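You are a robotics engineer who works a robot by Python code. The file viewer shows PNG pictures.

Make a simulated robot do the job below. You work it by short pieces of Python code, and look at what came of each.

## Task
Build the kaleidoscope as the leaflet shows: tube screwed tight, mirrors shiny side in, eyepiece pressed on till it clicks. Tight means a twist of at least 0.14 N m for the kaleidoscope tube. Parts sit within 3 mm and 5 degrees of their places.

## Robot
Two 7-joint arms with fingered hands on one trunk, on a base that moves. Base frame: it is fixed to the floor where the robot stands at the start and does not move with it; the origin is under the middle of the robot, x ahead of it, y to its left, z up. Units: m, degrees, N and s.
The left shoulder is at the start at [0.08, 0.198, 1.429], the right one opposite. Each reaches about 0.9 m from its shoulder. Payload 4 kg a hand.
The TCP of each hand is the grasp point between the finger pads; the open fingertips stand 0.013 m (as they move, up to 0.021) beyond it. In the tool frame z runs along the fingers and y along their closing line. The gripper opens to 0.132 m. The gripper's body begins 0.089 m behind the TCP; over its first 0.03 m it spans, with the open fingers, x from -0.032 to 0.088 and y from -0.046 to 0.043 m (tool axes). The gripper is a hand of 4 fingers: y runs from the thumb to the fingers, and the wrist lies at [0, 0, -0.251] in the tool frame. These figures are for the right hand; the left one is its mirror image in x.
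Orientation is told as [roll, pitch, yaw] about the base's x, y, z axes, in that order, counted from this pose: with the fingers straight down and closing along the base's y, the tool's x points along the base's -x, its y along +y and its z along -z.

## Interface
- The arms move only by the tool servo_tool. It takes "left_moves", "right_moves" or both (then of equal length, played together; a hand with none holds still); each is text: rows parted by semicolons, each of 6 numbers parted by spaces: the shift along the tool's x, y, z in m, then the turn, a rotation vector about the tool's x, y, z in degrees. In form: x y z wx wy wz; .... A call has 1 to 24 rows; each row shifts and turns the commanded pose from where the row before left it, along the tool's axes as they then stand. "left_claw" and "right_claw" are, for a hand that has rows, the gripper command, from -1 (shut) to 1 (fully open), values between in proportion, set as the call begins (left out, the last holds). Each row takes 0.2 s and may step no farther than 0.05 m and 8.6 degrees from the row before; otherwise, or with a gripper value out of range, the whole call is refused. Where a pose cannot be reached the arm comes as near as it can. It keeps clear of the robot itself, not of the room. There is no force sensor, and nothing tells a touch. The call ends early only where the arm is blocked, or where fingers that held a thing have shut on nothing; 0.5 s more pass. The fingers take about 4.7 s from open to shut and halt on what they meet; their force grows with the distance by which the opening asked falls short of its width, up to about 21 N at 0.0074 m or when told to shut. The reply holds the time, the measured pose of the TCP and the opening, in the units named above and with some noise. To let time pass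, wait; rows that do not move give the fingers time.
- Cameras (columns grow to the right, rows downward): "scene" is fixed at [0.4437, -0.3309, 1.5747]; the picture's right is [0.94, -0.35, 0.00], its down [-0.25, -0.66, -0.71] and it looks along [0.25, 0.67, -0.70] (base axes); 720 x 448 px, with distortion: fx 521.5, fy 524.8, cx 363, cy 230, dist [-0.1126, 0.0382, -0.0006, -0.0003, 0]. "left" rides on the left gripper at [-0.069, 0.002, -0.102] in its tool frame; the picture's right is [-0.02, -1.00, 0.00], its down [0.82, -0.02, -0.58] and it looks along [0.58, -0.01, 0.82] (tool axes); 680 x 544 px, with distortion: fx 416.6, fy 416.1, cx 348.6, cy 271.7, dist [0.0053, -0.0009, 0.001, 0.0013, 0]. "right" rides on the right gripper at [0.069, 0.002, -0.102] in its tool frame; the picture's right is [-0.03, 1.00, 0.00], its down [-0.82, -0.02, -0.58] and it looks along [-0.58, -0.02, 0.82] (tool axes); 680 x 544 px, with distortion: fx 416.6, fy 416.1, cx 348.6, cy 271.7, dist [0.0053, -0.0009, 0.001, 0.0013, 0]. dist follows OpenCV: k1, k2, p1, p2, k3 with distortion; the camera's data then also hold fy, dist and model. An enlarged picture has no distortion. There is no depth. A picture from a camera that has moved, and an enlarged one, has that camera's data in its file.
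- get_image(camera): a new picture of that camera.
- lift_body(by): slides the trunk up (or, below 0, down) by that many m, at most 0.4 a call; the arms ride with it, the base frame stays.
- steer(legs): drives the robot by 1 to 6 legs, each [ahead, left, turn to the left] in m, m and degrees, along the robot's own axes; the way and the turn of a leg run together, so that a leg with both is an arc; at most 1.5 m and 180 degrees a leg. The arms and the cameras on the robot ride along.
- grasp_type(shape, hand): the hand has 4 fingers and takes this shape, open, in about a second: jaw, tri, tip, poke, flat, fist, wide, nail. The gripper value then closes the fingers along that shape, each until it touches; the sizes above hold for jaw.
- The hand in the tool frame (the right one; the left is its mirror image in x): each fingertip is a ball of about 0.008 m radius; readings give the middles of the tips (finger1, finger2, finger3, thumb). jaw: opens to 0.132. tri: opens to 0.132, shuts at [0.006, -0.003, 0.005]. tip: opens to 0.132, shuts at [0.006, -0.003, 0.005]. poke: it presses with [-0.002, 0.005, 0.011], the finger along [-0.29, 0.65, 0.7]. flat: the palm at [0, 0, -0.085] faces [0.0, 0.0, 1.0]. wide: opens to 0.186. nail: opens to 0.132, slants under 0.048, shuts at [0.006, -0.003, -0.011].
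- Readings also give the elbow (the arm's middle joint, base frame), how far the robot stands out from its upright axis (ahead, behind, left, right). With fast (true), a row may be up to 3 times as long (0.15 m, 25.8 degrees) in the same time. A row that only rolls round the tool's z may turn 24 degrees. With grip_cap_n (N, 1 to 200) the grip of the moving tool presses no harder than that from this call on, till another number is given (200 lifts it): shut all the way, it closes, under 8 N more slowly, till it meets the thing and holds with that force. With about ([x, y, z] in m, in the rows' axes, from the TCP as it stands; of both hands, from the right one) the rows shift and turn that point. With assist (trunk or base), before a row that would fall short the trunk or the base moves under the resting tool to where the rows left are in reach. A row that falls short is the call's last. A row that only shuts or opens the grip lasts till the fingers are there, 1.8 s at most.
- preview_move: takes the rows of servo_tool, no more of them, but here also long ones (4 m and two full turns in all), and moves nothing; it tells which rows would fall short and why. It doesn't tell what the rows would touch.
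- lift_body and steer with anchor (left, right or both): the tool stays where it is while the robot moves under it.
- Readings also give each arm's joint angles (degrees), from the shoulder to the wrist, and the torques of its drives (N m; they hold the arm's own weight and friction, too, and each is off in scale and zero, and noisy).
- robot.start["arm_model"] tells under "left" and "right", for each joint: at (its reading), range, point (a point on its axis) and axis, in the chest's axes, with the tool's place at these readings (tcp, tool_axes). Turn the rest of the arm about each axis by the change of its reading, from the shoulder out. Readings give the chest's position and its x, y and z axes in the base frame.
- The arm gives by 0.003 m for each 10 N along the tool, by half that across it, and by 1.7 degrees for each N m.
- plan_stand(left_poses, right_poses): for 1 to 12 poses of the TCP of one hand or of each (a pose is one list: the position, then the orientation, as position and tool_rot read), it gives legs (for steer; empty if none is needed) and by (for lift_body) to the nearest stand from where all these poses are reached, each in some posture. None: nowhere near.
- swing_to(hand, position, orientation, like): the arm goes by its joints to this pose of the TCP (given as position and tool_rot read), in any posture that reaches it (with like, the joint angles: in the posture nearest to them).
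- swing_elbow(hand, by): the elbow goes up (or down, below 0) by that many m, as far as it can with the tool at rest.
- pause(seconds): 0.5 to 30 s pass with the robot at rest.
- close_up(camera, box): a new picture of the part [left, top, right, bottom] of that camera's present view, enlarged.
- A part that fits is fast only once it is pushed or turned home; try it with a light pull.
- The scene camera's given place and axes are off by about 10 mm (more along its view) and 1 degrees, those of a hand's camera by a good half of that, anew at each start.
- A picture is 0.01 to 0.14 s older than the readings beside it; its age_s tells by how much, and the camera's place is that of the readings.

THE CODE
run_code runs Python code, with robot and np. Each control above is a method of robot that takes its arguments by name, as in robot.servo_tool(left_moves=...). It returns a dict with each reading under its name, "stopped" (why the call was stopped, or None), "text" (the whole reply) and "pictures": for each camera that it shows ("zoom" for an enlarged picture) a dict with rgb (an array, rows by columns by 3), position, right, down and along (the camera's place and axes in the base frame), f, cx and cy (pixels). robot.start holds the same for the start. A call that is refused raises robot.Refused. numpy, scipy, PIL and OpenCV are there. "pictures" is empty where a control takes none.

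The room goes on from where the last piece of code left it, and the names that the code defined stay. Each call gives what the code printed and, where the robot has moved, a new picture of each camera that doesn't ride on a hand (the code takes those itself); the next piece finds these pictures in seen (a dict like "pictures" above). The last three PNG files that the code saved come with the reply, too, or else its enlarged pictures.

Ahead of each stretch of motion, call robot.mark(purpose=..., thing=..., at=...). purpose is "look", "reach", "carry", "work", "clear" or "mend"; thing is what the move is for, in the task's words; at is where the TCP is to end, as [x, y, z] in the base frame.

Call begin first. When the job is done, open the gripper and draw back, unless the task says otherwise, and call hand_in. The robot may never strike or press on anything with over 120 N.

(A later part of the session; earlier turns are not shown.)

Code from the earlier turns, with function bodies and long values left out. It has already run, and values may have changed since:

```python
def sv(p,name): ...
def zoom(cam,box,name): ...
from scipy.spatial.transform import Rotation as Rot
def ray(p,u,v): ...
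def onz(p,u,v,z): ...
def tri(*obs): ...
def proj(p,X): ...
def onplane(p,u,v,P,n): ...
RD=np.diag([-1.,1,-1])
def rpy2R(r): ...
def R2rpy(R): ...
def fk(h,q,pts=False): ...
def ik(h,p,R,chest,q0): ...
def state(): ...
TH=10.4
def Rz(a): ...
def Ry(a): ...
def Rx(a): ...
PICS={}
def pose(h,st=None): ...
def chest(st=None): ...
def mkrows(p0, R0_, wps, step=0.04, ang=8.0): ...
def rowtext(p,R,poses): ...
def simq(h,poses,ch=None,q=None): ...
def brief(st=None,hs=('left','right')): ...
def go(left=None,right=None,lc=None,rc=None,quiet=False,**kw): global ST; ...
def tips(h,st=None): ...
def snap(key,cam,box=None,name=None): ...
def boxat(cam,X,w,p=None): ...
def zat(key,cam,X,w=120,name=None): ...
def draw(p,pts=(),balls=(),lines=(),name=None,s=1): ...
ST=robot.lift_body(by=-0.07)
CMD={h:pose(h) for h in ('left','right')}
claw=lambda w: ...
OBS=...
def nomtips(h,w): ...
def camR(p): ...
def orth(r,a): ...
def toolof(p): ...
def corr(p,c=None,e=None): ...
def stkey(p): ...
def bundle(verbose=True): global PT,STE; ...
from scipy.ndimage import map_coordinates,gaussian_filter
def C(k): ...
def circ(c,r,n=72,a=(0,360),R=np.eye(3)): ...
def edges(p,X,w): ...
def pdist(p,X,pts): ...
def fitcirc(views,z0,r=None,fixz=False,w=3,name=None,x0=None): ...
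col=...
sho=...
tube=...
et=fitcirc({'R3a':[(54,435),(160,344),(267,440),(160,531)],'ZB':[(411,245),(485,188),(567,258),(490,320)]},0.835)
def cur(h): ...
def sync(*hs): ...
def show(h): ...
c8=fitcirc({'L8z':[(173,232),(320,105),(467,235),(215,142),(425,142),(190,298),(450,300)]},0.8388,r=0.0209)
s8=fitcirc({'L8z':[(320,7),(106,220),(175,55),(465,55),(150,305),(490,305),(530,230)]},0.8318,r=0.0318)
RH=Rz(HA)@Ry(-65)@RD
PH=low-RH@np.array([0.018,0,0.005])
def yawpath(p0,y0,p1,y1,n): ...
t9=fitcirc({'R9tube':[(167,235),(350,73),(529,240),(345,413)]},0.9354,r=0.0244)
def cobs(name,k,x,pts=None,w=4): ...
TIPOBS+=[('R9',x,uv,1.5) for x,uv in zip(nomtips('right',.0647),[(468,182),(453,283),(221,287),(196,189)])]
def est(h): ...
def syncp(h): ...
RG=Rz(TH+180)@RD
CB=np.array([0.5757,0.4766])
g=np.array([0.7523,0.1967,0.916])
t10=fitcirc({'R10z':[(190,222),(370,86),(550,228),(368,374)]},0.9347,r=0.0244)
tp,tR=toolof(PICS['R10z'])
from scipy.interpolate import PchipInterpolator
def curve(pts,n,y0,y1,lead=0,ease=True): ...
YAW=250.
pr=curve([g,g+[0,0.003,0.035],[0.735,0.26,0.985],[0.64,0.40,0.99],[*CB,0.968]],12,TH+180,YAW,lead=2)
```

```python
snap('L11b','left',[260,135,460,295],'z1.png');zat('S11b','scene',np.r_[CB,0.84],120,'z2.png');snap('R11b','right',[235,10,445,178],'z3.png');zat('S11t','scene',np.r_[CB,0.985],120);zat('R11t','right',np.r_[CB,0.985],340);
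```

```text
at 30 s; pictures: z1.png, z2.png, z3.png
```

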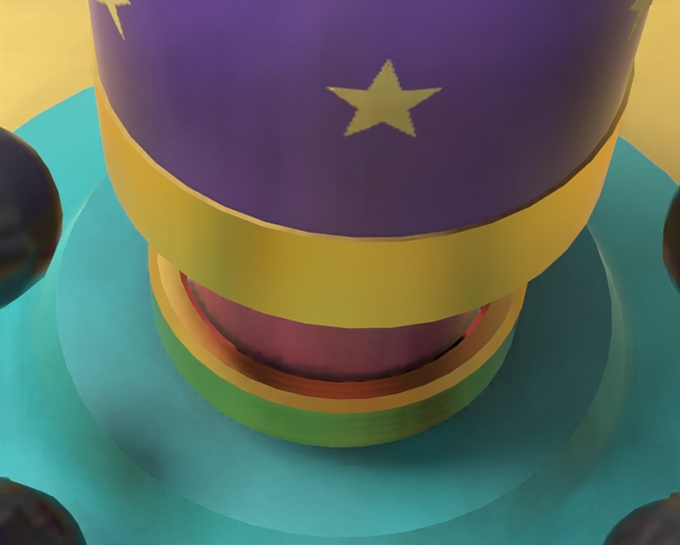

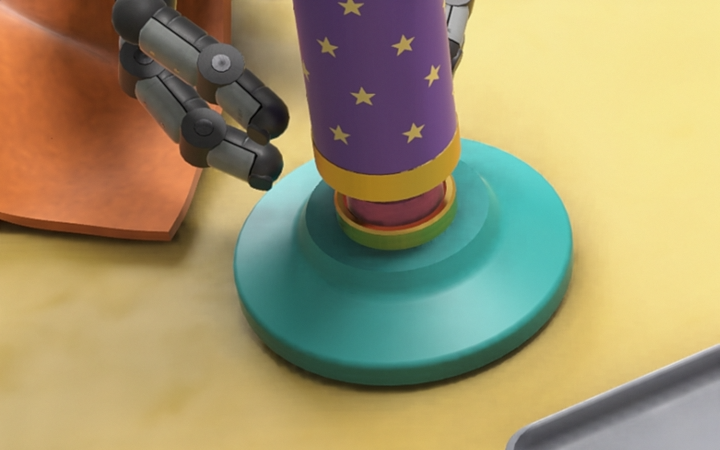

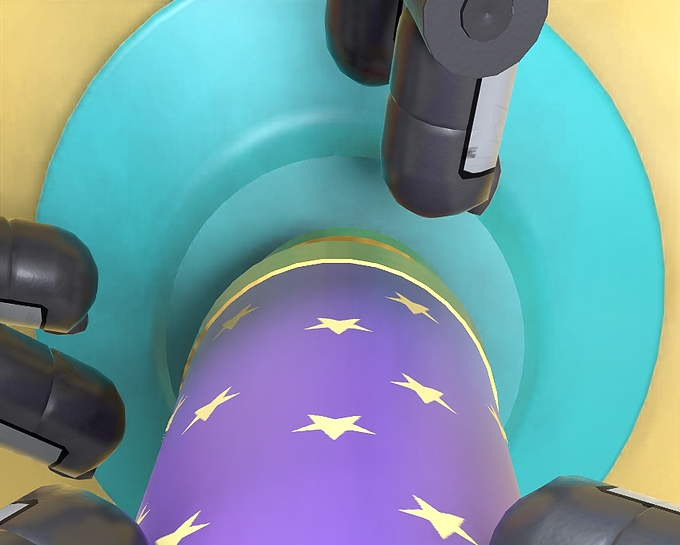

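```python
def anchor(k,X,r,pts=None,w=3):
    p=PICS[k];key=stkey(p);STE.pop(key,None)
    y=fitcirc({k:pts},X[2],r=r,w=w,x0=None if pts else np.r_[X,r]);d=np.array(X)-y[:3]
    STE[key]=np.r_[camR(p).T@d,0,0,0];print('anchor',k,d*1000)
SHO=np.r_[CB,0.8299]
anchor('L11b',SHO,0.0318,[(57,310),(611,315),(335,537),(130,457),(545,452),(75,225),(598,250)])
anchor('R11b',SHO,0.0318,[(168,330),(230,195),(340,155),(524,350),(500,250),(512,410)])
tb=fitcirc({'L11b':[(112,185),(180,268),(360,327),(520,288),(595,208)],'S11b':[(320,175),(350,197),(390,201),(430,192),(457,167)]},0.856,w=2,name='z1.png')
tb2=fitcirc({'L11b':[(110,115),(200,203),(365,241),(520,211),(610,133)],'R11b':[(200,345),(260,277),(340,258),(430,287),(485,355)],'S11b':[(320,157),(385,175),(430,165),(452,143)]},0.866,w=1.5)
tt=fitcirc({'S11t':None,'R11t':None},0.986,r=0.0244,x0=[*CB,0.9865,0.0244],w=10,name='z2.png')
```

```text
circle [0.576  0.4772 0.8293 0.0318] med 0.2 {'L11b': 65}
anchor L11b [-0.2712 -0.6089  0.6197]
circle [0.5754 0.477  0.8306 0.0318] med 0.14 {'R11b': 60}
anchor R11b [ 0.3207 -0.3757 -0.7204]
circle [0.5754 0.4762 0.8568 0.0249] med 0.34 {'L11b': 49, 'S11b': 65}
circle [0.5756 0.4759 0.8681 0.0248] med 0.34 {'L11b': 35, 'R11b': 49, 'S11b': 10}
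circle [0.5752 0.4764 0.9851 0.0244] med 3.15 {'S11t': 108, 'R11t': 82}
at 30 s; pictures: z1.png, z2.png
```

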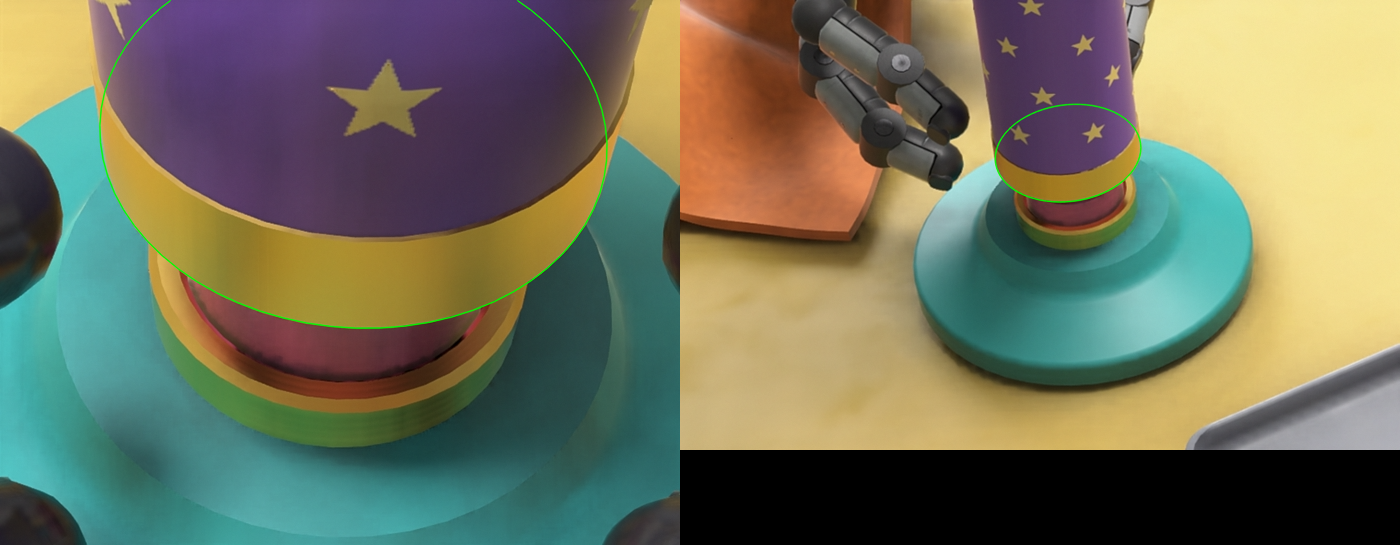

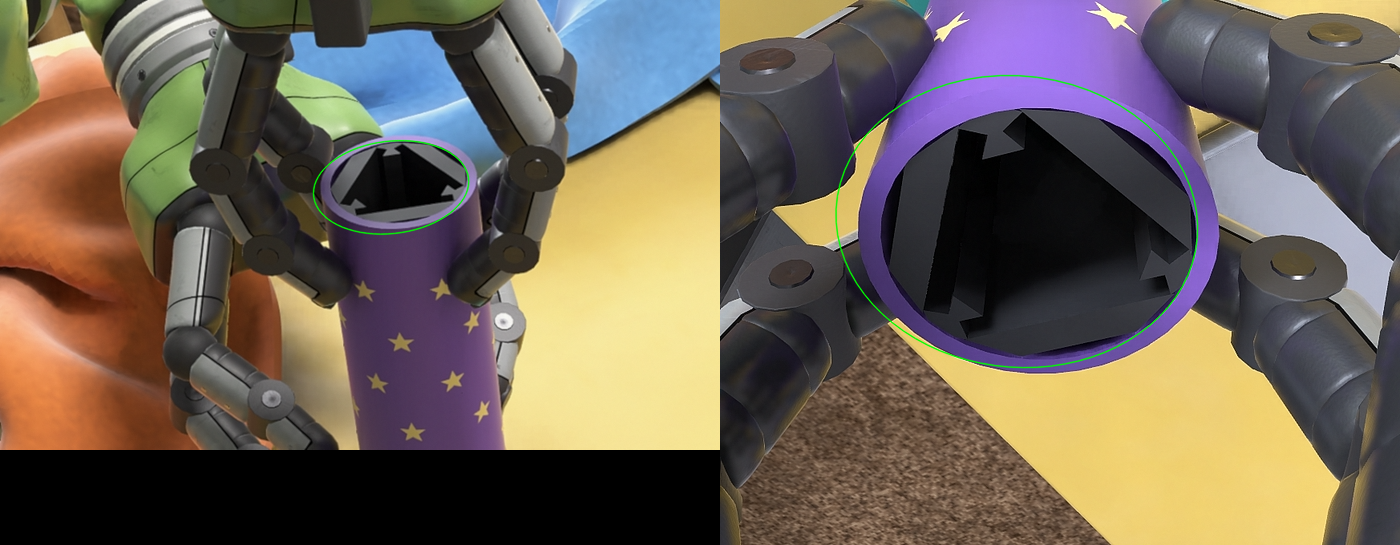

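```python
tt=fitcirc({'S11t':[(321,188),(400,135),(476,178),(398,229)],'R11t':[(139,225),(499,230),(320,374),(185,325),(455,330),(180,140)]},0.986,r=0.0244,w=2)
ax=tt[:3]-tb[:3];print('len',np.linalg.norm(ax));ax/=np.linalg.norm(ax);print('tilt',np.degrees(ax[:2]))
def rotto(a,b):
    c=np.cross(a,b);return Rot.from_rotvec(c/np.linalg.norm(c)*np.arcsin(np.linalg.norm(c))).as_matrix()
Rfix=rotto(ax,[0,0,1.]);RC0=Rfix@CMD['right'][1];OFF0=Rfix@(CMD['right'][0]-tb[:3]);print(OFF0,R2rpy(RC0))
def tubepose(zb,a,c=None): return (np.r_[CB if c is None else c,zb]+Rz(-a)@OFF0,Rz(-a)@RC0)
go(right=[tubepose(z,0) for z in (0.853,0.847,0.841,0.8375)],left=mkrows(*CMD['left'],[(PH+[-0.0005,0.001,0.003],RH,4)]));show('right');show('left')
snap('L12b','left',[260,135,460,295],'z1.png');zat('S12b','scene',np.r_[CB,0.84],120,'z2.png');snap('R12b','right',[215,10,465,210],'z3.png');
```

```text
circle [0.5779 0.4747 0.9865 0.0244] med 0.34 {'S11t': 19, 'R11t': 52}
len 0.12964940600518166
tilt [ 1.1245 -0.6678]
[-0.0019  0.0017  0.1111] [   1.2852   -0.2429 -110.0027]
t 31.7 stopped None
left [0.5667, 0.5141, 0.8459] [-0.9, -65.0, -77.3] w 0.0504 q [28.2, 9.7, 27.7, 33.7, 105.3, -133.1, 20.6] tau [0.9, 12.34, 9.79, 5.55, 0.96, 0.25, 0.1]
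right [0.5746, 0.4772, 0.9495] [1.1, -0.1, -109.9] w 0.0293 q [-41.1, 12.4, 67.2, 16.3, 139.5, 118.5, -148.1] tau [0.16, 13.62, 13.81, 7.9, 0.24, 0.76, -0.07]
right cam-derived [0.5747 0.4758 0.9494] [   1.1    -0.24 -109.96] cmd [0.5738 0.4783 0.9486] [   1.29   -0.24 -110.  ]
left cam-derived [0.5684 0.5135 0.8481] [ -0.72 -65.15 -77.35] cmd [0.5681 0.5133 0.8459] [ -0. -65. -78.]
at 32 s; pictures: scene, z1.png, z2.png, z3.png
```

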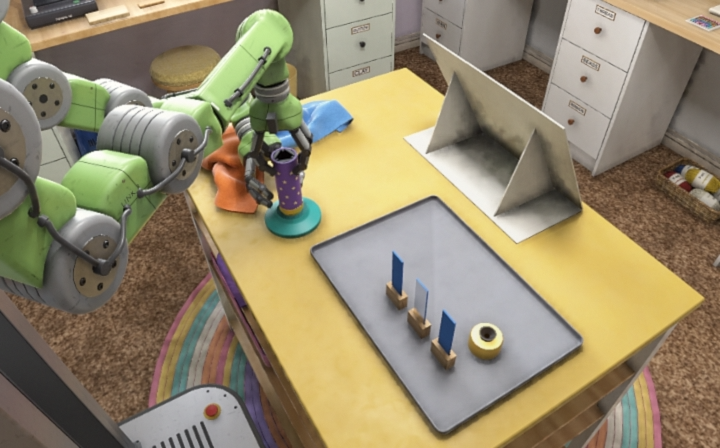

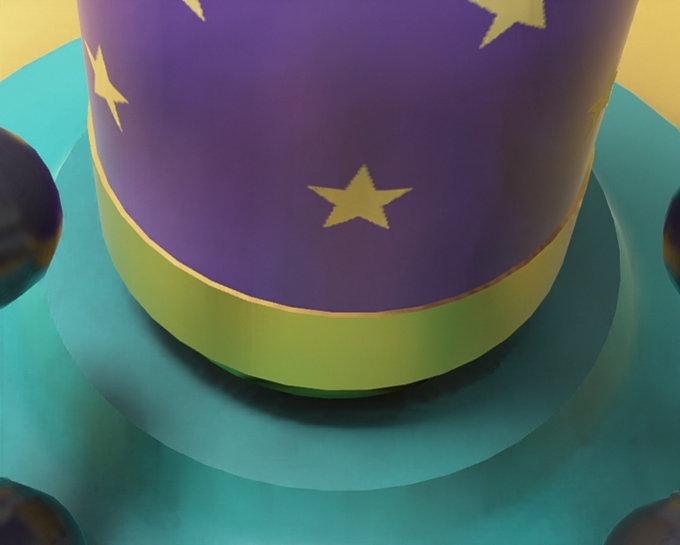

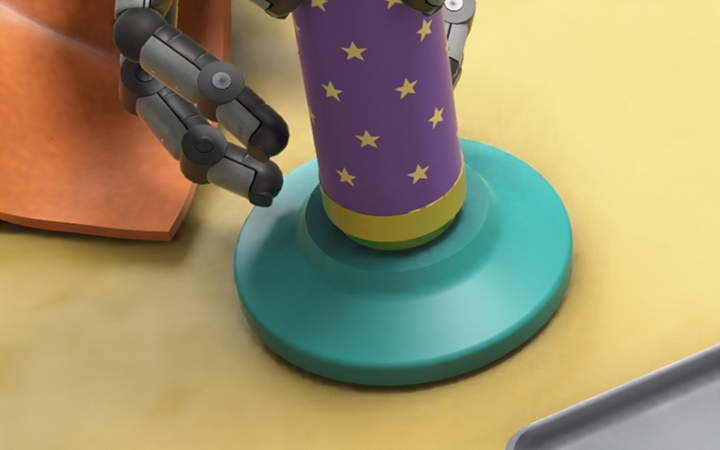

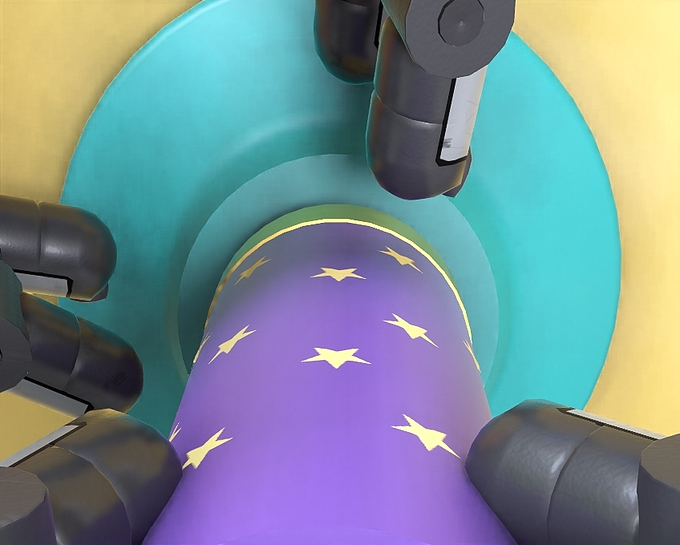

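```python
anchor('L12b',SHO,0.0318,[(48,300),(620,280),(335,491),(130,415),(545,408),(65,160),(603,195)])
tb=fitcirc({'L12b':[(108,250),(180,343),(340,390),(500,343),(565,250)],'S12b':[(328,215),(355,238),(395,243),(440,230),(464,203)]},0.838,r=0.0249,w=2,name='z1.png')
zat('S12t','scene',np.r_[CB,0.968],120,'z2.png');zat('R12t','right',np.r_[CB,0.968],340,'z3.png');
print('left lower tips',tips('left')[1:3]-np.r_[CB,0])
```

```text
circle [0.5769 0.478  0.8305 0.0318] med 0.2 {'L12b': 59}
anchor L12b [-1.2205 -1.4003 -0.5977]
circle [0.5757 0.4766 0.8376 0.0249] med 0.21 {'L12b': 57, 'S12b': 65}
left lower tips [[ 0.0223  0.0476  0.8274]
 [-0.0414  0.0337  0.8273]]
at 32 s; pictures: z1.png, z2.png, z3.png
```

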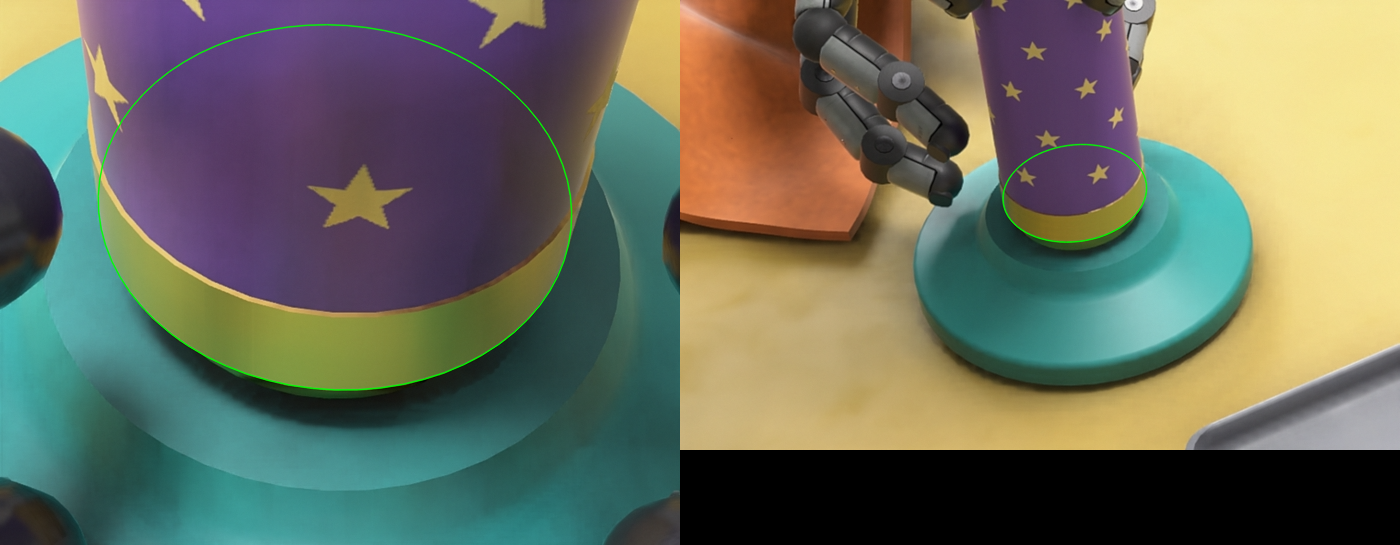

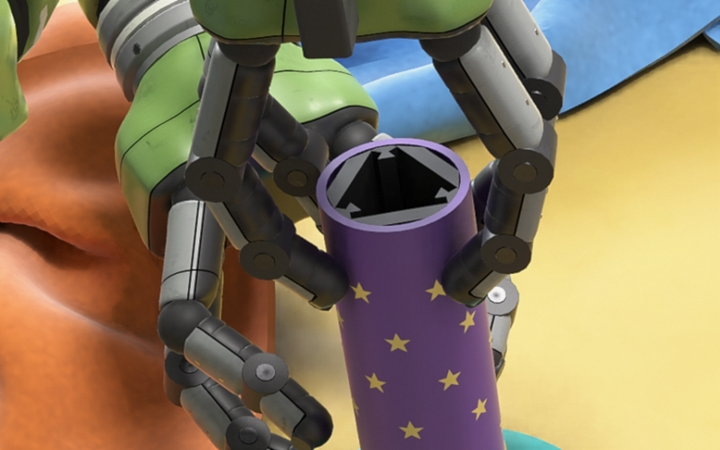

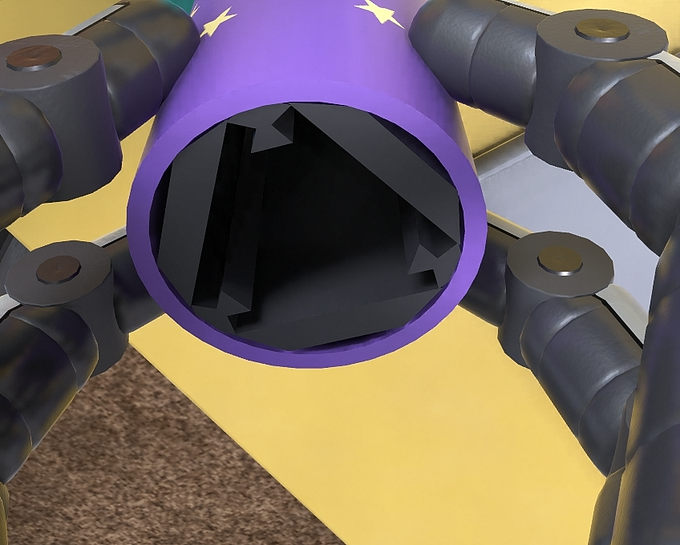

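```python
def jac(h,st=None):
    st=st or ST;q=np.array(st[h+'_joint angles'],float);cR=chest(st)[1];p0,R0_=fk(h,q);J=np.zeros((6,7))
    for i in range(7):
        d=q.copy();d[i]+=0.01;p1,R1_=fk(h,d);J[:,i]=np.r_[cR@(p1-p0),cR@Rot.from_matrix(R1_@R0_.T).as_rotvec()]/np.radians(0.01)
    return J
def force(h,tau0,st=None):
    # force and twist that the hand puts on the world, at the TCP
    st=st or ST;sg=np.array([.45,.5,.45,.35,.06,.06,.04]);A=jac(h,st).T/sg[:,None];b=(np.array(st[h+'_joint torques'])-tau0)/sg
    A=np.vstack([A,np.diag([1/30]*3+[1/.2,1/.2,1/.5])]);return np.linalg.lstsq(A,np.r_[b,np.zeros(6)],rcond=None)[0].round(2)
TR0=np.array([0.9,14.1,14.2,8.3,0.05,0,-0.07]);TL0=np.array([1.1,11.8,10.2,5.4,0.95,0.26,0.12])
print('right force',force('right',TR0))
tt=fitcirc({'S12t':[(316,190),(395,138),(471,181),(392,232)],'R12t':[(127,215),(487,215),(305,368),(175,318),(440,320)]},0.968,r=0.0244,w=2)
robot.mark(purpose='work',thing='kaleidoscope tube',at=[0.5757,0.4766,0.941])
go(left=mkrows(*CMD['left'],[(PH+[0,0.0005,-0.005],RH,2)]));show('left');print('left force',force('left',TL0),'right force',force('right',TR0))
zat('S13b','scene',np.r_[CB,0.84],120,'z2.png');
```

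```text
right force [-3.21 -2.27  1.72 -0.06 -0.04  0.  ]
circle [0.576  0.4759 0.9685 0.0244] med 0.27 {'S12t': 112, 'R12t': 103}
t 32.5 stopped None
left [0.5688, 0.5134, 0.8442] [0.0, -65.2, -77.9] w 0.0506 q [28.2, 11.6, 25.6, 32.7, 104.4, -131.6, 18.5] tau [1.12, 7.74, 5.41, 2.3, -1.85, -0.66, 0.06]
left cam-derived [0.5695 0.5119 0.8445] [ -0.03 -65.19 -77.8 ] cmd [0.5686 0.5128 0.8379] [ -0. -65. -78.]
left force [  0.55   0.11 -15.16  -0.1   -0.02  -0.14] right force [-1.35 -1.03  0.37 -0.06 -0.12  0.04]
at 32 s; pictures: scene, z2.png
```

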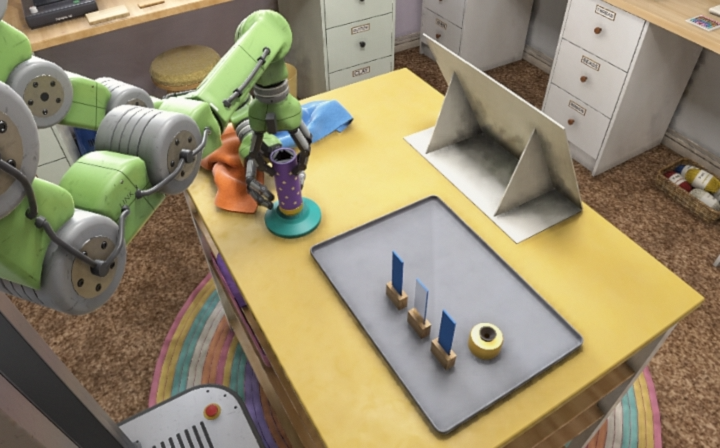

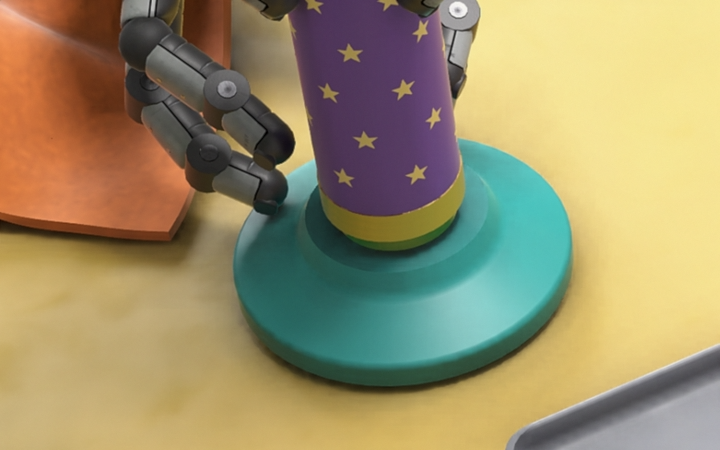

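```python
CT=CB+[0.001,0.0003]
def turn(a0,a1,z0,z1,step=20):
    n=int(np.ceil(abs(a1-a0)/step));go(right=[tubepose(z0+(z1-z0)*i/n,a0+(a1-a0)*i/n,CT) for i in range(1,n+1)],fast=True);show('right');print('left force',force('left',TL0),'right force',force('right',TR0))
def gap(z0,name='z1.png'):
    snap('Lg','left',[260,135,460,295]);p=PICS['Lg'];STE.pop(stkey(p),None)
    y=fitcirc({'Lg':None},SHO[2],r=0.0318,x0=np.r_[SHO,0.0318],w=14);y=fitcirc({'Lg':None},SHO[2],r=0.0318,x0=y,w=3)
    q=C('Lg');im=gaussian_filter(np.asarray(p['rgb']).astype(float),(1,1,0));G=np.linalg.norm(np.gradient(im,axis=0),axis=2);zs=np.arange(-0.002,0.011,0.0001);sc=[]
    for z in zs:
        s=0
        for dz in (0,0.0114):
            uv=proj(q,circ(y[:3]+[0,0,z+dz],0.0249,30,(70,130)));s+=np.minimum(map_coordinates(G,[uv[:,1],uv[:,0]],order=1),15).mean()*(1 if dz==0 else .3)
        sc.append(s)
    z=zs[np.argmax(sc)];print('gap mm',round(z*1000,2));draw(q,lines=[circ(y[:3]+[0,0,z],0.0249),circ(y[:3],0.0318)],name=name);return z
turn(0,100,0.836,0.8345);gap(0.836);zat('S14b','scene',np.r_[CB,0.84],120,'z2.png');
```

```text
t 34.0 stopped None
right [0.5755, 0.4777, 0.9484] [0.9, -0.6, 149.5] w 0.0293 q [-40.2, 16.9, 51.7, 32.2, 135.0, 128.6, -54.5] tau [2.96, 12.41, 12.71, 7.01, -0.97, -0.51, -0.07]
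right cam-derived [0.5757 0.4769 0.9481] [  1.02  -0.49 149.66] cmd [0.5787 0.4784 0.9456] [  1.29  -0.24 150.  ]
left force [  0.78   0.11 -15.28  -0.02  -0.11  -0.09] right force [ 2.61 -3.28 -2.75 -0.03  0.01  0.  ]
circle [0.5767 0.4778 0.8306 0.0318] med 0.27 {'Lg': 73}
circle [0.5767 0.4778 0.8306 0.0318] med 0.22 {'Lg': 64}
gap mm 7.1
at 34 s; pictures: scene, z1.png, z2.png
```

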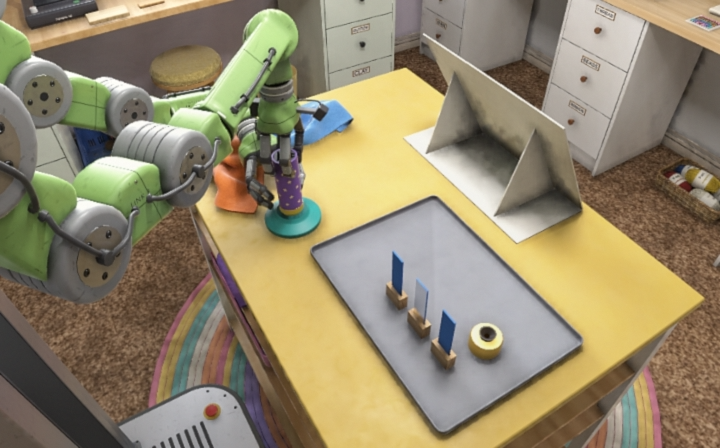

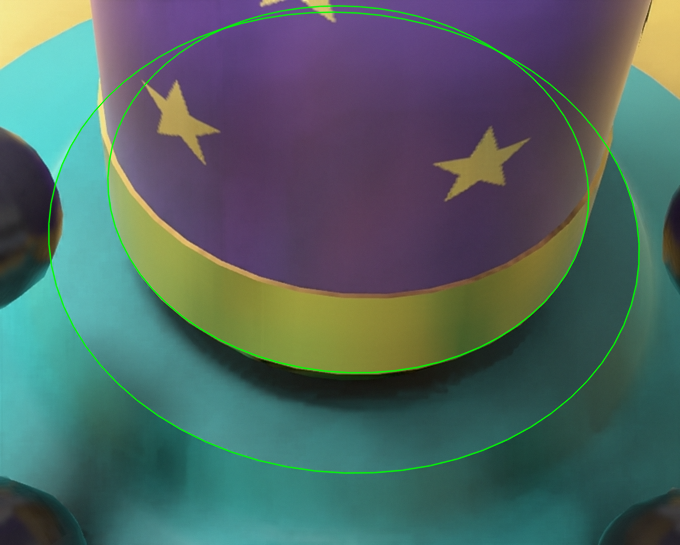

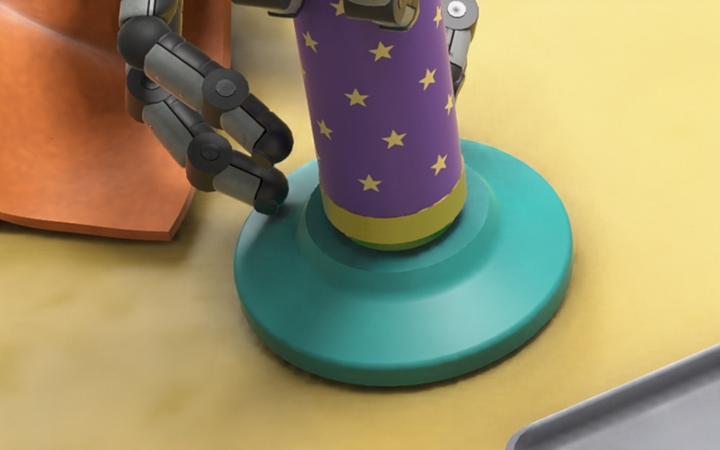

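```python
OFF0[:2]=[-0.001,0.0003];CT=np.array([0.5762,0.4788])
turn(100,220,0.8345,0.833,24);gap(0.836);zat('S14b','scene',np.r_[CB,0.84],120,'z2.png');
```

```text
t 35.4 stopped None
right [0.5767, 0.4773, 0.9468] [1.4, -0.2, 29.6] w 0.0293 q [-39.7, 19.1, 36.3, 51.7, 130.5, 136.6, 60.1] tau [0.81, 12.09, 11.62, 6.36, 0.12, 0.55, -0.04]
right cam-derived [0.5767 0.4764 0.9474] [ 1.5  -0.26 29.57] cmd [0.5768 0.4779 0.9441] [ 1.29 -0.24 30.  ]
left force [  1.29  -0.46 -14.14  -0.08   0.03  -0.26] right force [-2.1  -2.13 -2.88 -0.07  0.09 -0.03]
circle [0.5759 0.4761 0.8296 0.0318] med 0.27 {'Lg': 77}
circle [0.5759 0.4761 0.8296 0.0318] med 0.23 {'Lg': 67}
gap mm 6.1
at 35 s; pictures: scene, z1.png, z2.png
```

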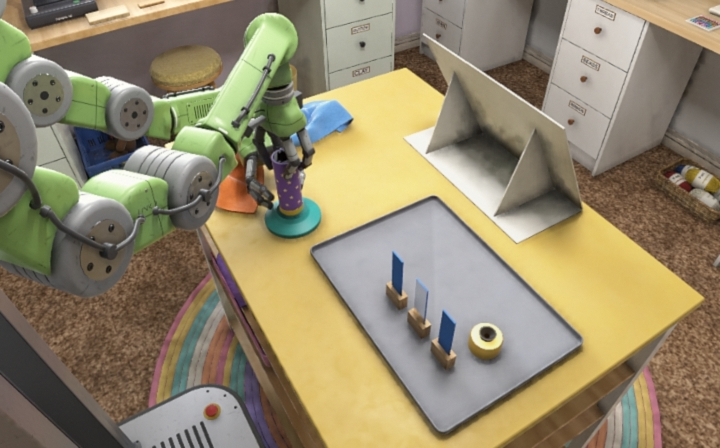

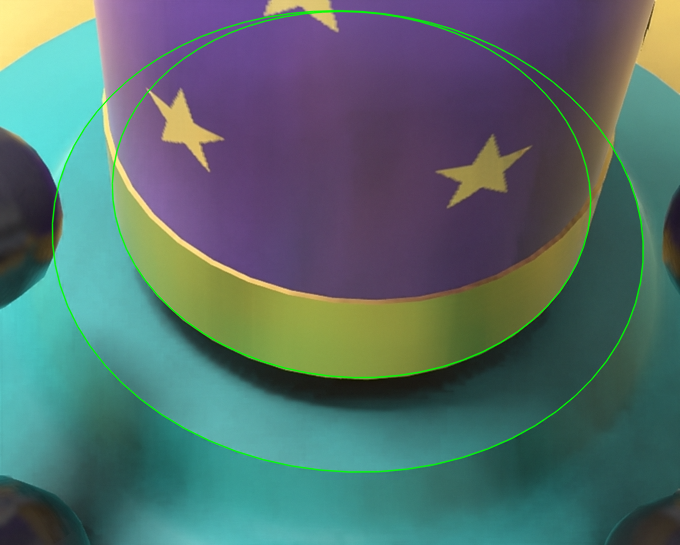

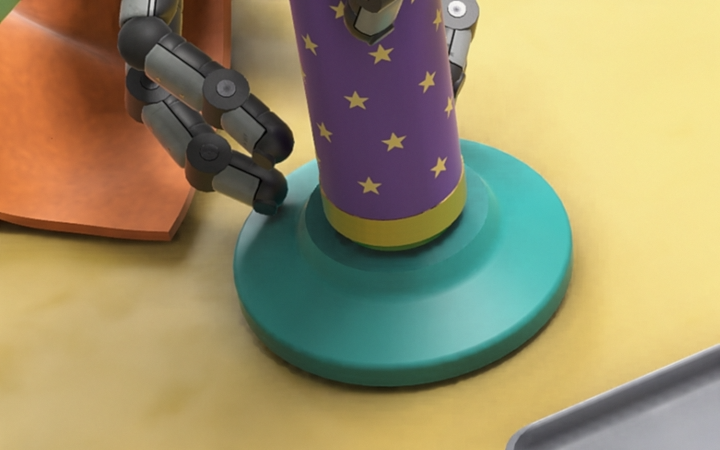

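```python
turn(220,328,0.833,0.8328,24);gap(0.836);print([l for l in ST['text'].split('\n') if 'allow' in l])
j7=ST['right_joint angles'][6];Y=YAW-328
go(right=[CMD['right']],rc=claw(0.05),quiet=True);show('right');print(ST['right_grip_width'],ST['right_joint torques'])
d=est('right')[0]-CMD['right'][0];print('free offset',d)
zat('S14b','scene',np.r_[CB,0.9],200,'z2.png');
```

```text
t 36.9 stopped None
right [0.5748, 0.4778, 0.9463] [1.1, -0.3, -78.1] w 0.0293 q [-41.0, 24.8, 21.8, 63.6, 123.6, 142.9, 163.7] tau [0.2, 13.76, 12.18, 7.68, 0.34, 0.32, -0.1]
right cam-derived [0.5758 0.4754 0.9463] [  1.1   -0.41 -77.93] cmd [0.5752 0.4785 0.9439] [  1.29  -0.24 -78.  ]
left force [-2.84 -1.99 -7.77 -0.03  0.02 -0.05] right force [-1.29  0.37 -1.89 -0.07  0.04  0.02]
circle [0.5752 0.478  0.8282 0.0318] med 0.2 {'Lg': 75}
circle [0.5753 0.478  0.8282 0.0318] med 0.23 {'Lg': 70}
gap mm 5.2
["right joints allow a turn about the tool's z of: [10.0, -350.0]"]
right cam-derived [0.574  0.4788 0.9467] [  1.28  -0.31 -78.02] cmd [0.5752 0.4785 0.9439] [  1.29  -0.24 -78.  ]
0.0487 [0.84, 14.27, 12.84, 7.78, 0.01, 0.05, -0.09]
free offset [-0.0014  0.0004  0.002 ]
at 39 s; pictures: scene, z1.png, z2.png
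```

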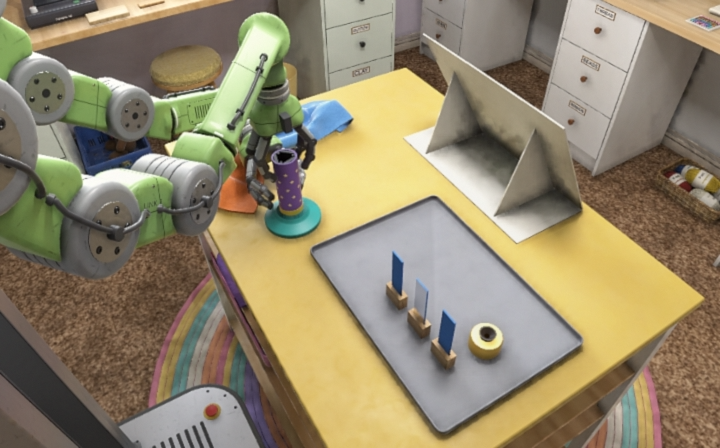

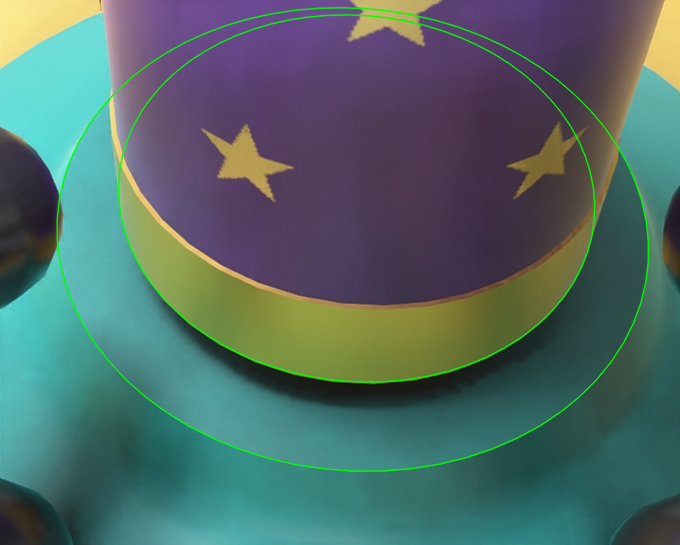

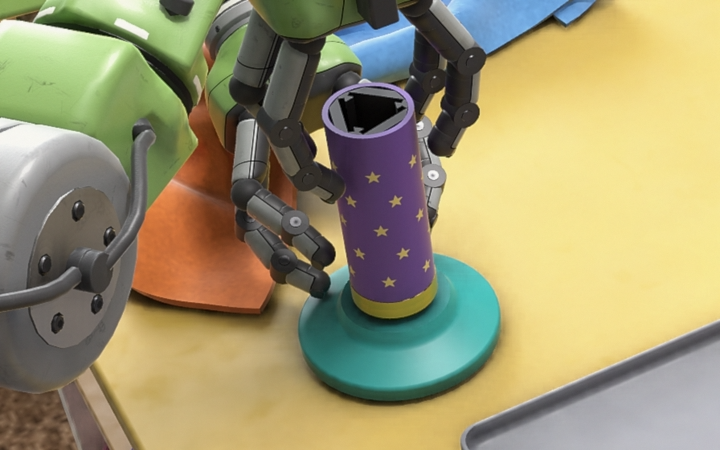

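```python
def spin(y1,z1,c=None,step=24.5,**kw):
    global Y
    n=int(np.ceil(abs(y1-Y)/step));c=CT if c is None else c;z0=CMD['right'][0][2]
    go(right=[(np.r_[c,z0+(z1-z0)*i/n],Rz(Y+(y1-Y)*i/n)@RD) for i in range(1,n+1)],fast=step>8.5,**kw);Y=y1
    show('right');print('left force',force('left',TL0),'right force',force('right',TR0),ST['trunk travel left (down, up)'])
CT=CB+[0.0008,0.0012]
spin(262,0.9435)
print(ST['left_joint angles'],ST['left_joint torques'])
```

```text
t 41.9 stopped None
right [0.5756, 0.4768, 0.9451] [-0.1, 0.0, -97.6] w 0.0489 q [-40.3, 14.0, 63.9, 17.2, 141.1, 117.9, -160.9] tau [0.78, 13.73, 14.06, 8.09, 0.11, -0.02, -0.08]
right cam-derived [0.5761 0.4756 0.9459] [ -0.08  -0.09 -97.59] cmd [0.5765 0.4778 0.9435] [  0.   0. -98.]
left force [ -0.36  -0.68 -12.65  -0.04  -0.07  -0.19] right force [-0.03  0.31 -0.73  0.01 -0.    0.01] [-0.768, 0.072]
[28.2, 13.3, 20.9, 36.1, 104.6, -132.0, 19.4] [0.77, 7.7, 5.68, 3.07, -1.48, -0.8, -0.02]
at 42 s; pictures: scene
```

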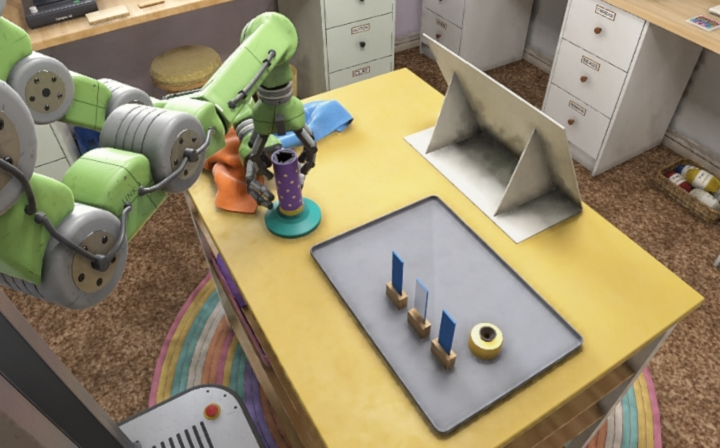

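```python
go(right=[CMD['right']],rc=-1,grip_cap_n=8,quiet=True);print(ST['right_grip_width'])
spin(92,0.9418)
if ST['right_joint torques'][6]<0.06: spin(-78,0.9403)
gap(0);zat('S14b','scene',np.r_[CB,0.84],120,'z2.png');
```

```text
0.0302
t 46.0 stopped None
right [0.5755, 0.4769, 0.9425] [0.0, 0.0, 92.1] w 0.0302 q [-40.4, 17.4, 43.1, 43.3, 132.6, 131.7, 1.3] tau [0.61, 15.91, 15.49, 8.92, -0.04, 0.18, -0.1]
right cam-derived [0.5754 0.4776 0.944 ] [-0.   -0.05 92.07] cmd [0.5765 0.4778 0.9418] [ 0.  0. 92.]
left force [  0.67  -0.78 -13.37  -0.03  -0.02  -0.22] right force [-0.95 -1.09  3.99 -0.11 -0.04  0.03] [-0.768, 0.072]
t 47.9 stopped None
right [0.5756, 0.4775, 0.9417] [-0.1, -0.1, -78.5] w 0.0296 q [-40.4, 28.0, 15.2, 66.7, 124.1, 143.6, 163.3] tau [0.05, 17.88, 14.68, 9.78, 0.24, -0.03, -0.07]
right cam-derived [0.576  0.4768 0.9417] [ -0.05   0.06 -78.51] cmd [0.5765 0.4778 0.9403] [  0.   0. -78.]
left force [  1.39  -1.95 -14.16  -0.1   -0.09  -0.22] right force [ 0.36  2.48  3.24 -0.13 -0.01 -0.  ] [-0.768, 0.072]
circle [0.5756 0.4762 0.8297 0.0318] med 0.25 {'Lg': 79}
circle [0.5756 0.4763 0.8298 0.0318] med 0.25 {'Lg': 68}
gap mm 2.4
at 48 s; pictures: scene, z1.png, z2.png
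```

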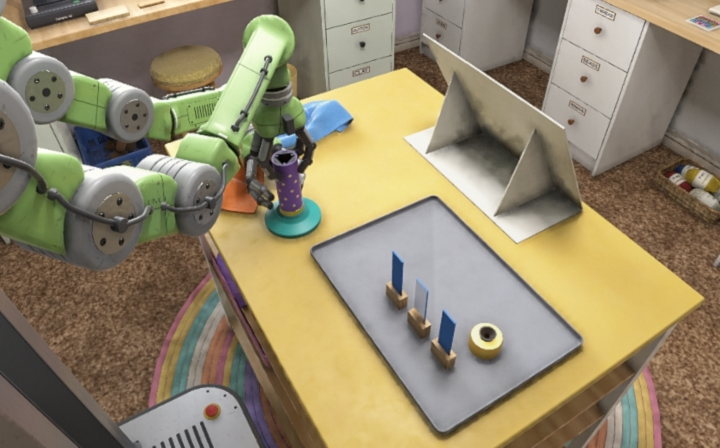

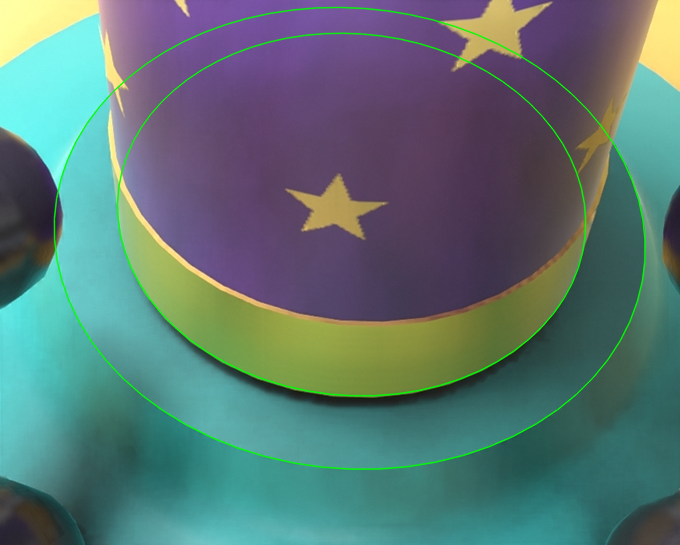

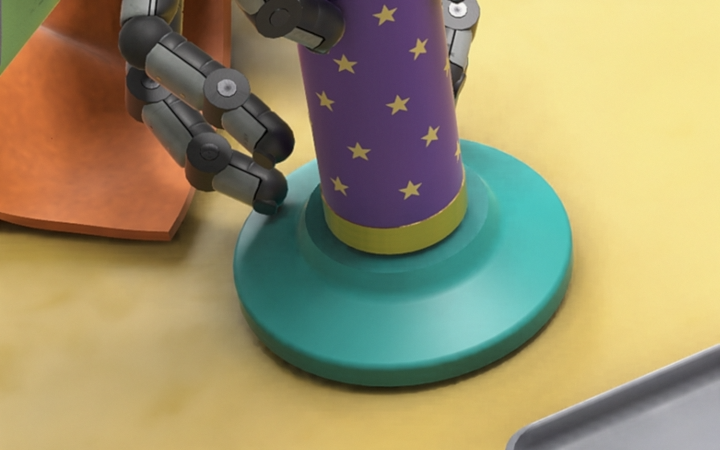

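```python
go(right=[CMD['right']],rc=claw(0.05),quiet=True)
spin(262,0.9405)
go(right=[CMD['right']],rc=-1,grip_cap_n=8,quiet=True);print(ST['right_grip_width'],ST['right_joint torques'])
spin(72,0.938)
gap(0);
```

```text
t 53.2 stopped None
right [0.5746, 0.4775, 0.9422] [-0.3, 0.2, -97.7] w 0.0492 q [-40.3, 13.6, 62.9, 17.9, 141.7, 116.9, -160.2] tau [0.61, 13.31, 12.66, 8.98, 0.03, 0.25, -0.08]
right cam-derived [0.5759 0.4763 0.9425] [ -0.1    0.09 -97.74] cmd [0.5765 0.4778 0.9405] [  0.   0. -98.]
left force [  0.01  -0.32 -12.    -0.08  -0.02  -0.19] right force [-1.09 -0.99 -0.16 -0.03 -0.05  0.01] [-0.768, 0.072]
0.0299 [1.36, 14.03, 13.9, 8.15, -0.19, -0.11, -0.07]
t 57.0 stopped None
right [0.5755, 0.4765, 0.9405] [-0.1, 0.0, 71.9] w 0.0286 q [-40.5, 18.9, 37.6, 47.6, 131.9, 132.5, 20.8] tau [0.56, 14.48, 13.6, 7.57, 0.16, 0.2, -0.09]
right cam-derived [0.5761 0.4757 0.9395] [-0.06  0.05 72.02] cmd [0.5765 0.4778 0.938 ] [ 0.  0. 72.]
left force [  1.47  -1.69 -13.14  -0.08  -0.04  -0.26] right force [-0.69 -0.01 -0.26 -0.1   0.06  0.02] [-0.768, 0.072]
circle [0.5756 0.4761 0.8298 0.0318] med 0.26 {'Lg': 76}
circle [0.5756 0.4761 0.8298 0.0318] med 0.22 {'Lg': 68}
gap mm 0.8
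at 57 s; pictures: scene, z1.png
```

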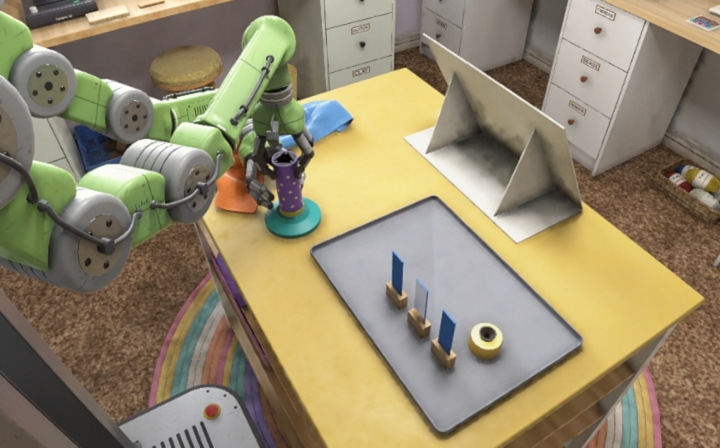

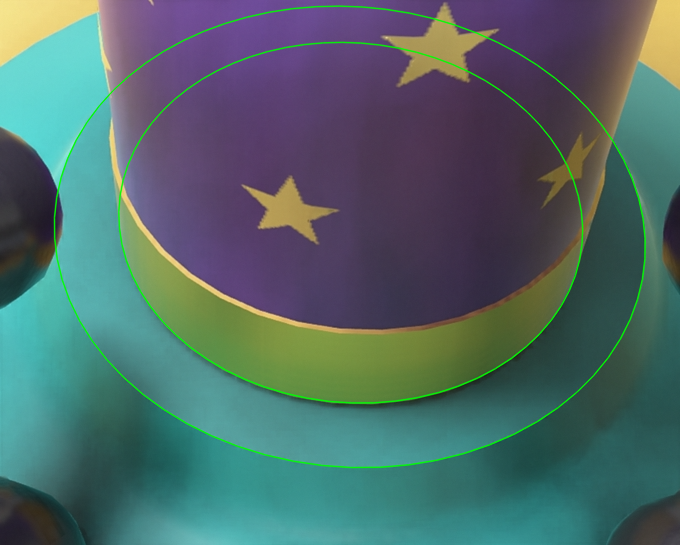

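```python
zat('Rs0','right',np.r_[CB,0.961],340)
for i in range(8):
    n=2;go(right=[(np.r_[CT,0.9378],Rz(Y-8*(j+1))@RD) for j in range(n)],quiet=True);Y-=16
    t=ST['right_joint torques'][6]+0.08;print(Y,ST['right_tool_rot'][2],'twist',round(t,2),force('left',TL0))
    if abs(t)>0.07: break
gap(0);zat('Rs1','right',np.r_[CB,0.961],340,'z2.png');
```

```text
56 56.0 twist 0.02 [  0.73  -1.07 -13.34  -0.11  -0.13  -0.11]
40 39.7 twist 0.04 [  0.18  -0.24 -13.21  -0.04  -0.07  -0.01]
24 24.6 twist 0.2 [  1.26  -1.22 -13.28  -0.08  -0.07  -0.2 ]
circle [0.5755 0.476  0.8298 0.0318] med 0.26 {'Lg': 80}
circle [0.5755 0.476  0.8298 0.0318] med 0.21 {'Lg': 64}
gap mm 0.4
at 60 s; pictures: scene, z1.png, z2.png
```

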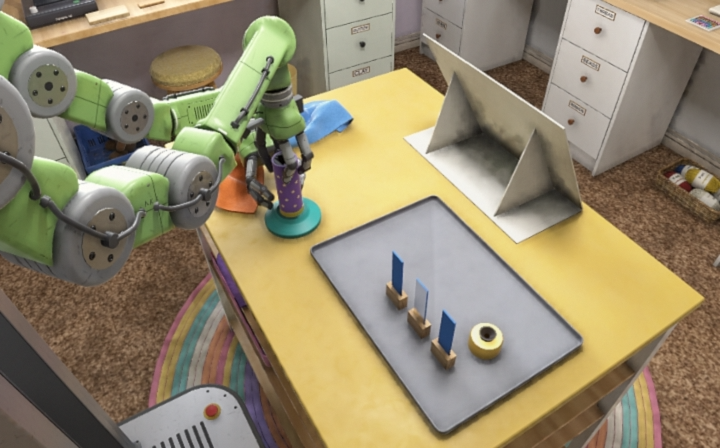

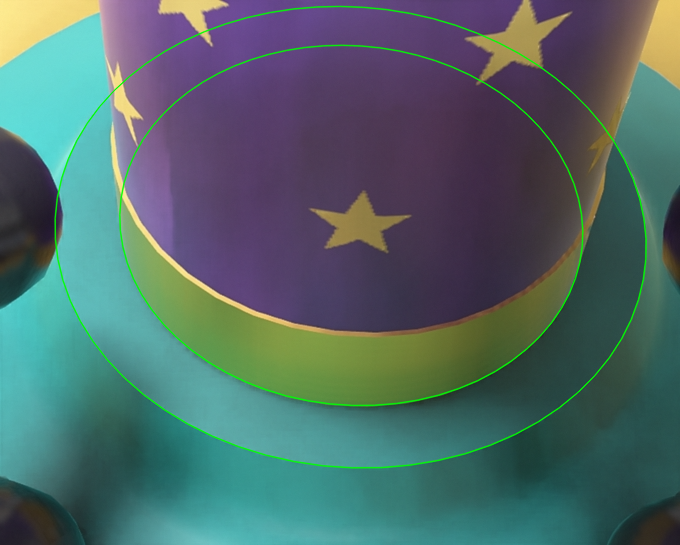

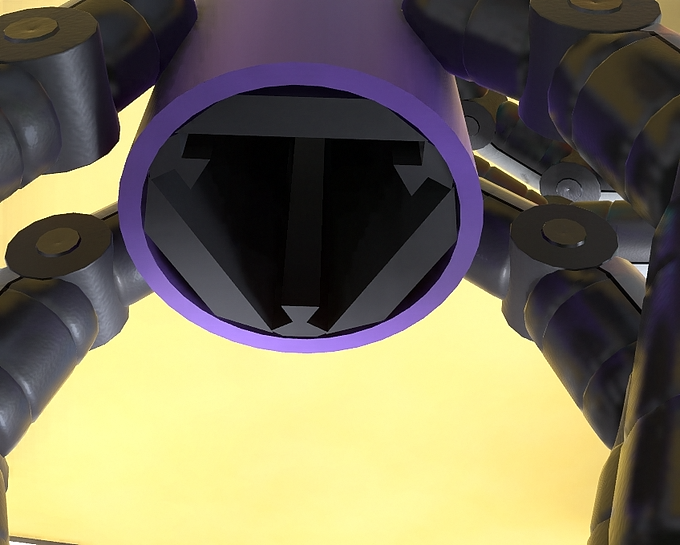

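```python
Lg1=PICS['Lg']
go(right=[(np.r_[CT,0.9378],Rz(Y-3)@RD)]);Y-=3;print('twist',ST['right_joint torques'][6]+0.08,force('left',TL0),force('right',TR0))
gap(0);zat('Rs2','right',np.r_[CB,0.961],340,'z2.png');sv(PICS['Rs0'],'z3.png')
```

```text
t 60.6 stopped None
right [0.5751, 0.4755, 0.9385] [0.0, 0.0, 21.3] w 0.029 q [-40.4, 21.5, 29.9, 55.0, 129.5, 136.2, 69.0] tau [0.13, 15.44, 14.31, 9.19, 0.22, 0.31, 0.13]
twist 0.21000000000000002 [  1.85  -1.11 -14.07  -0.13  -0.06  -0.18] [-1.22  0.74  1.98 -0.07 -0.07 -0.2 ]
circle [0.5755 0.476  0.8298 0.0318] med 0.24 {'Lg': 75}
circle [0.5755 0.476  0.8298 0.0318] med 0.24 {'Lg': 64}
gap mm 0.3
at 61 s; pictures: scene, z1.png, z2.png, z3.png
```

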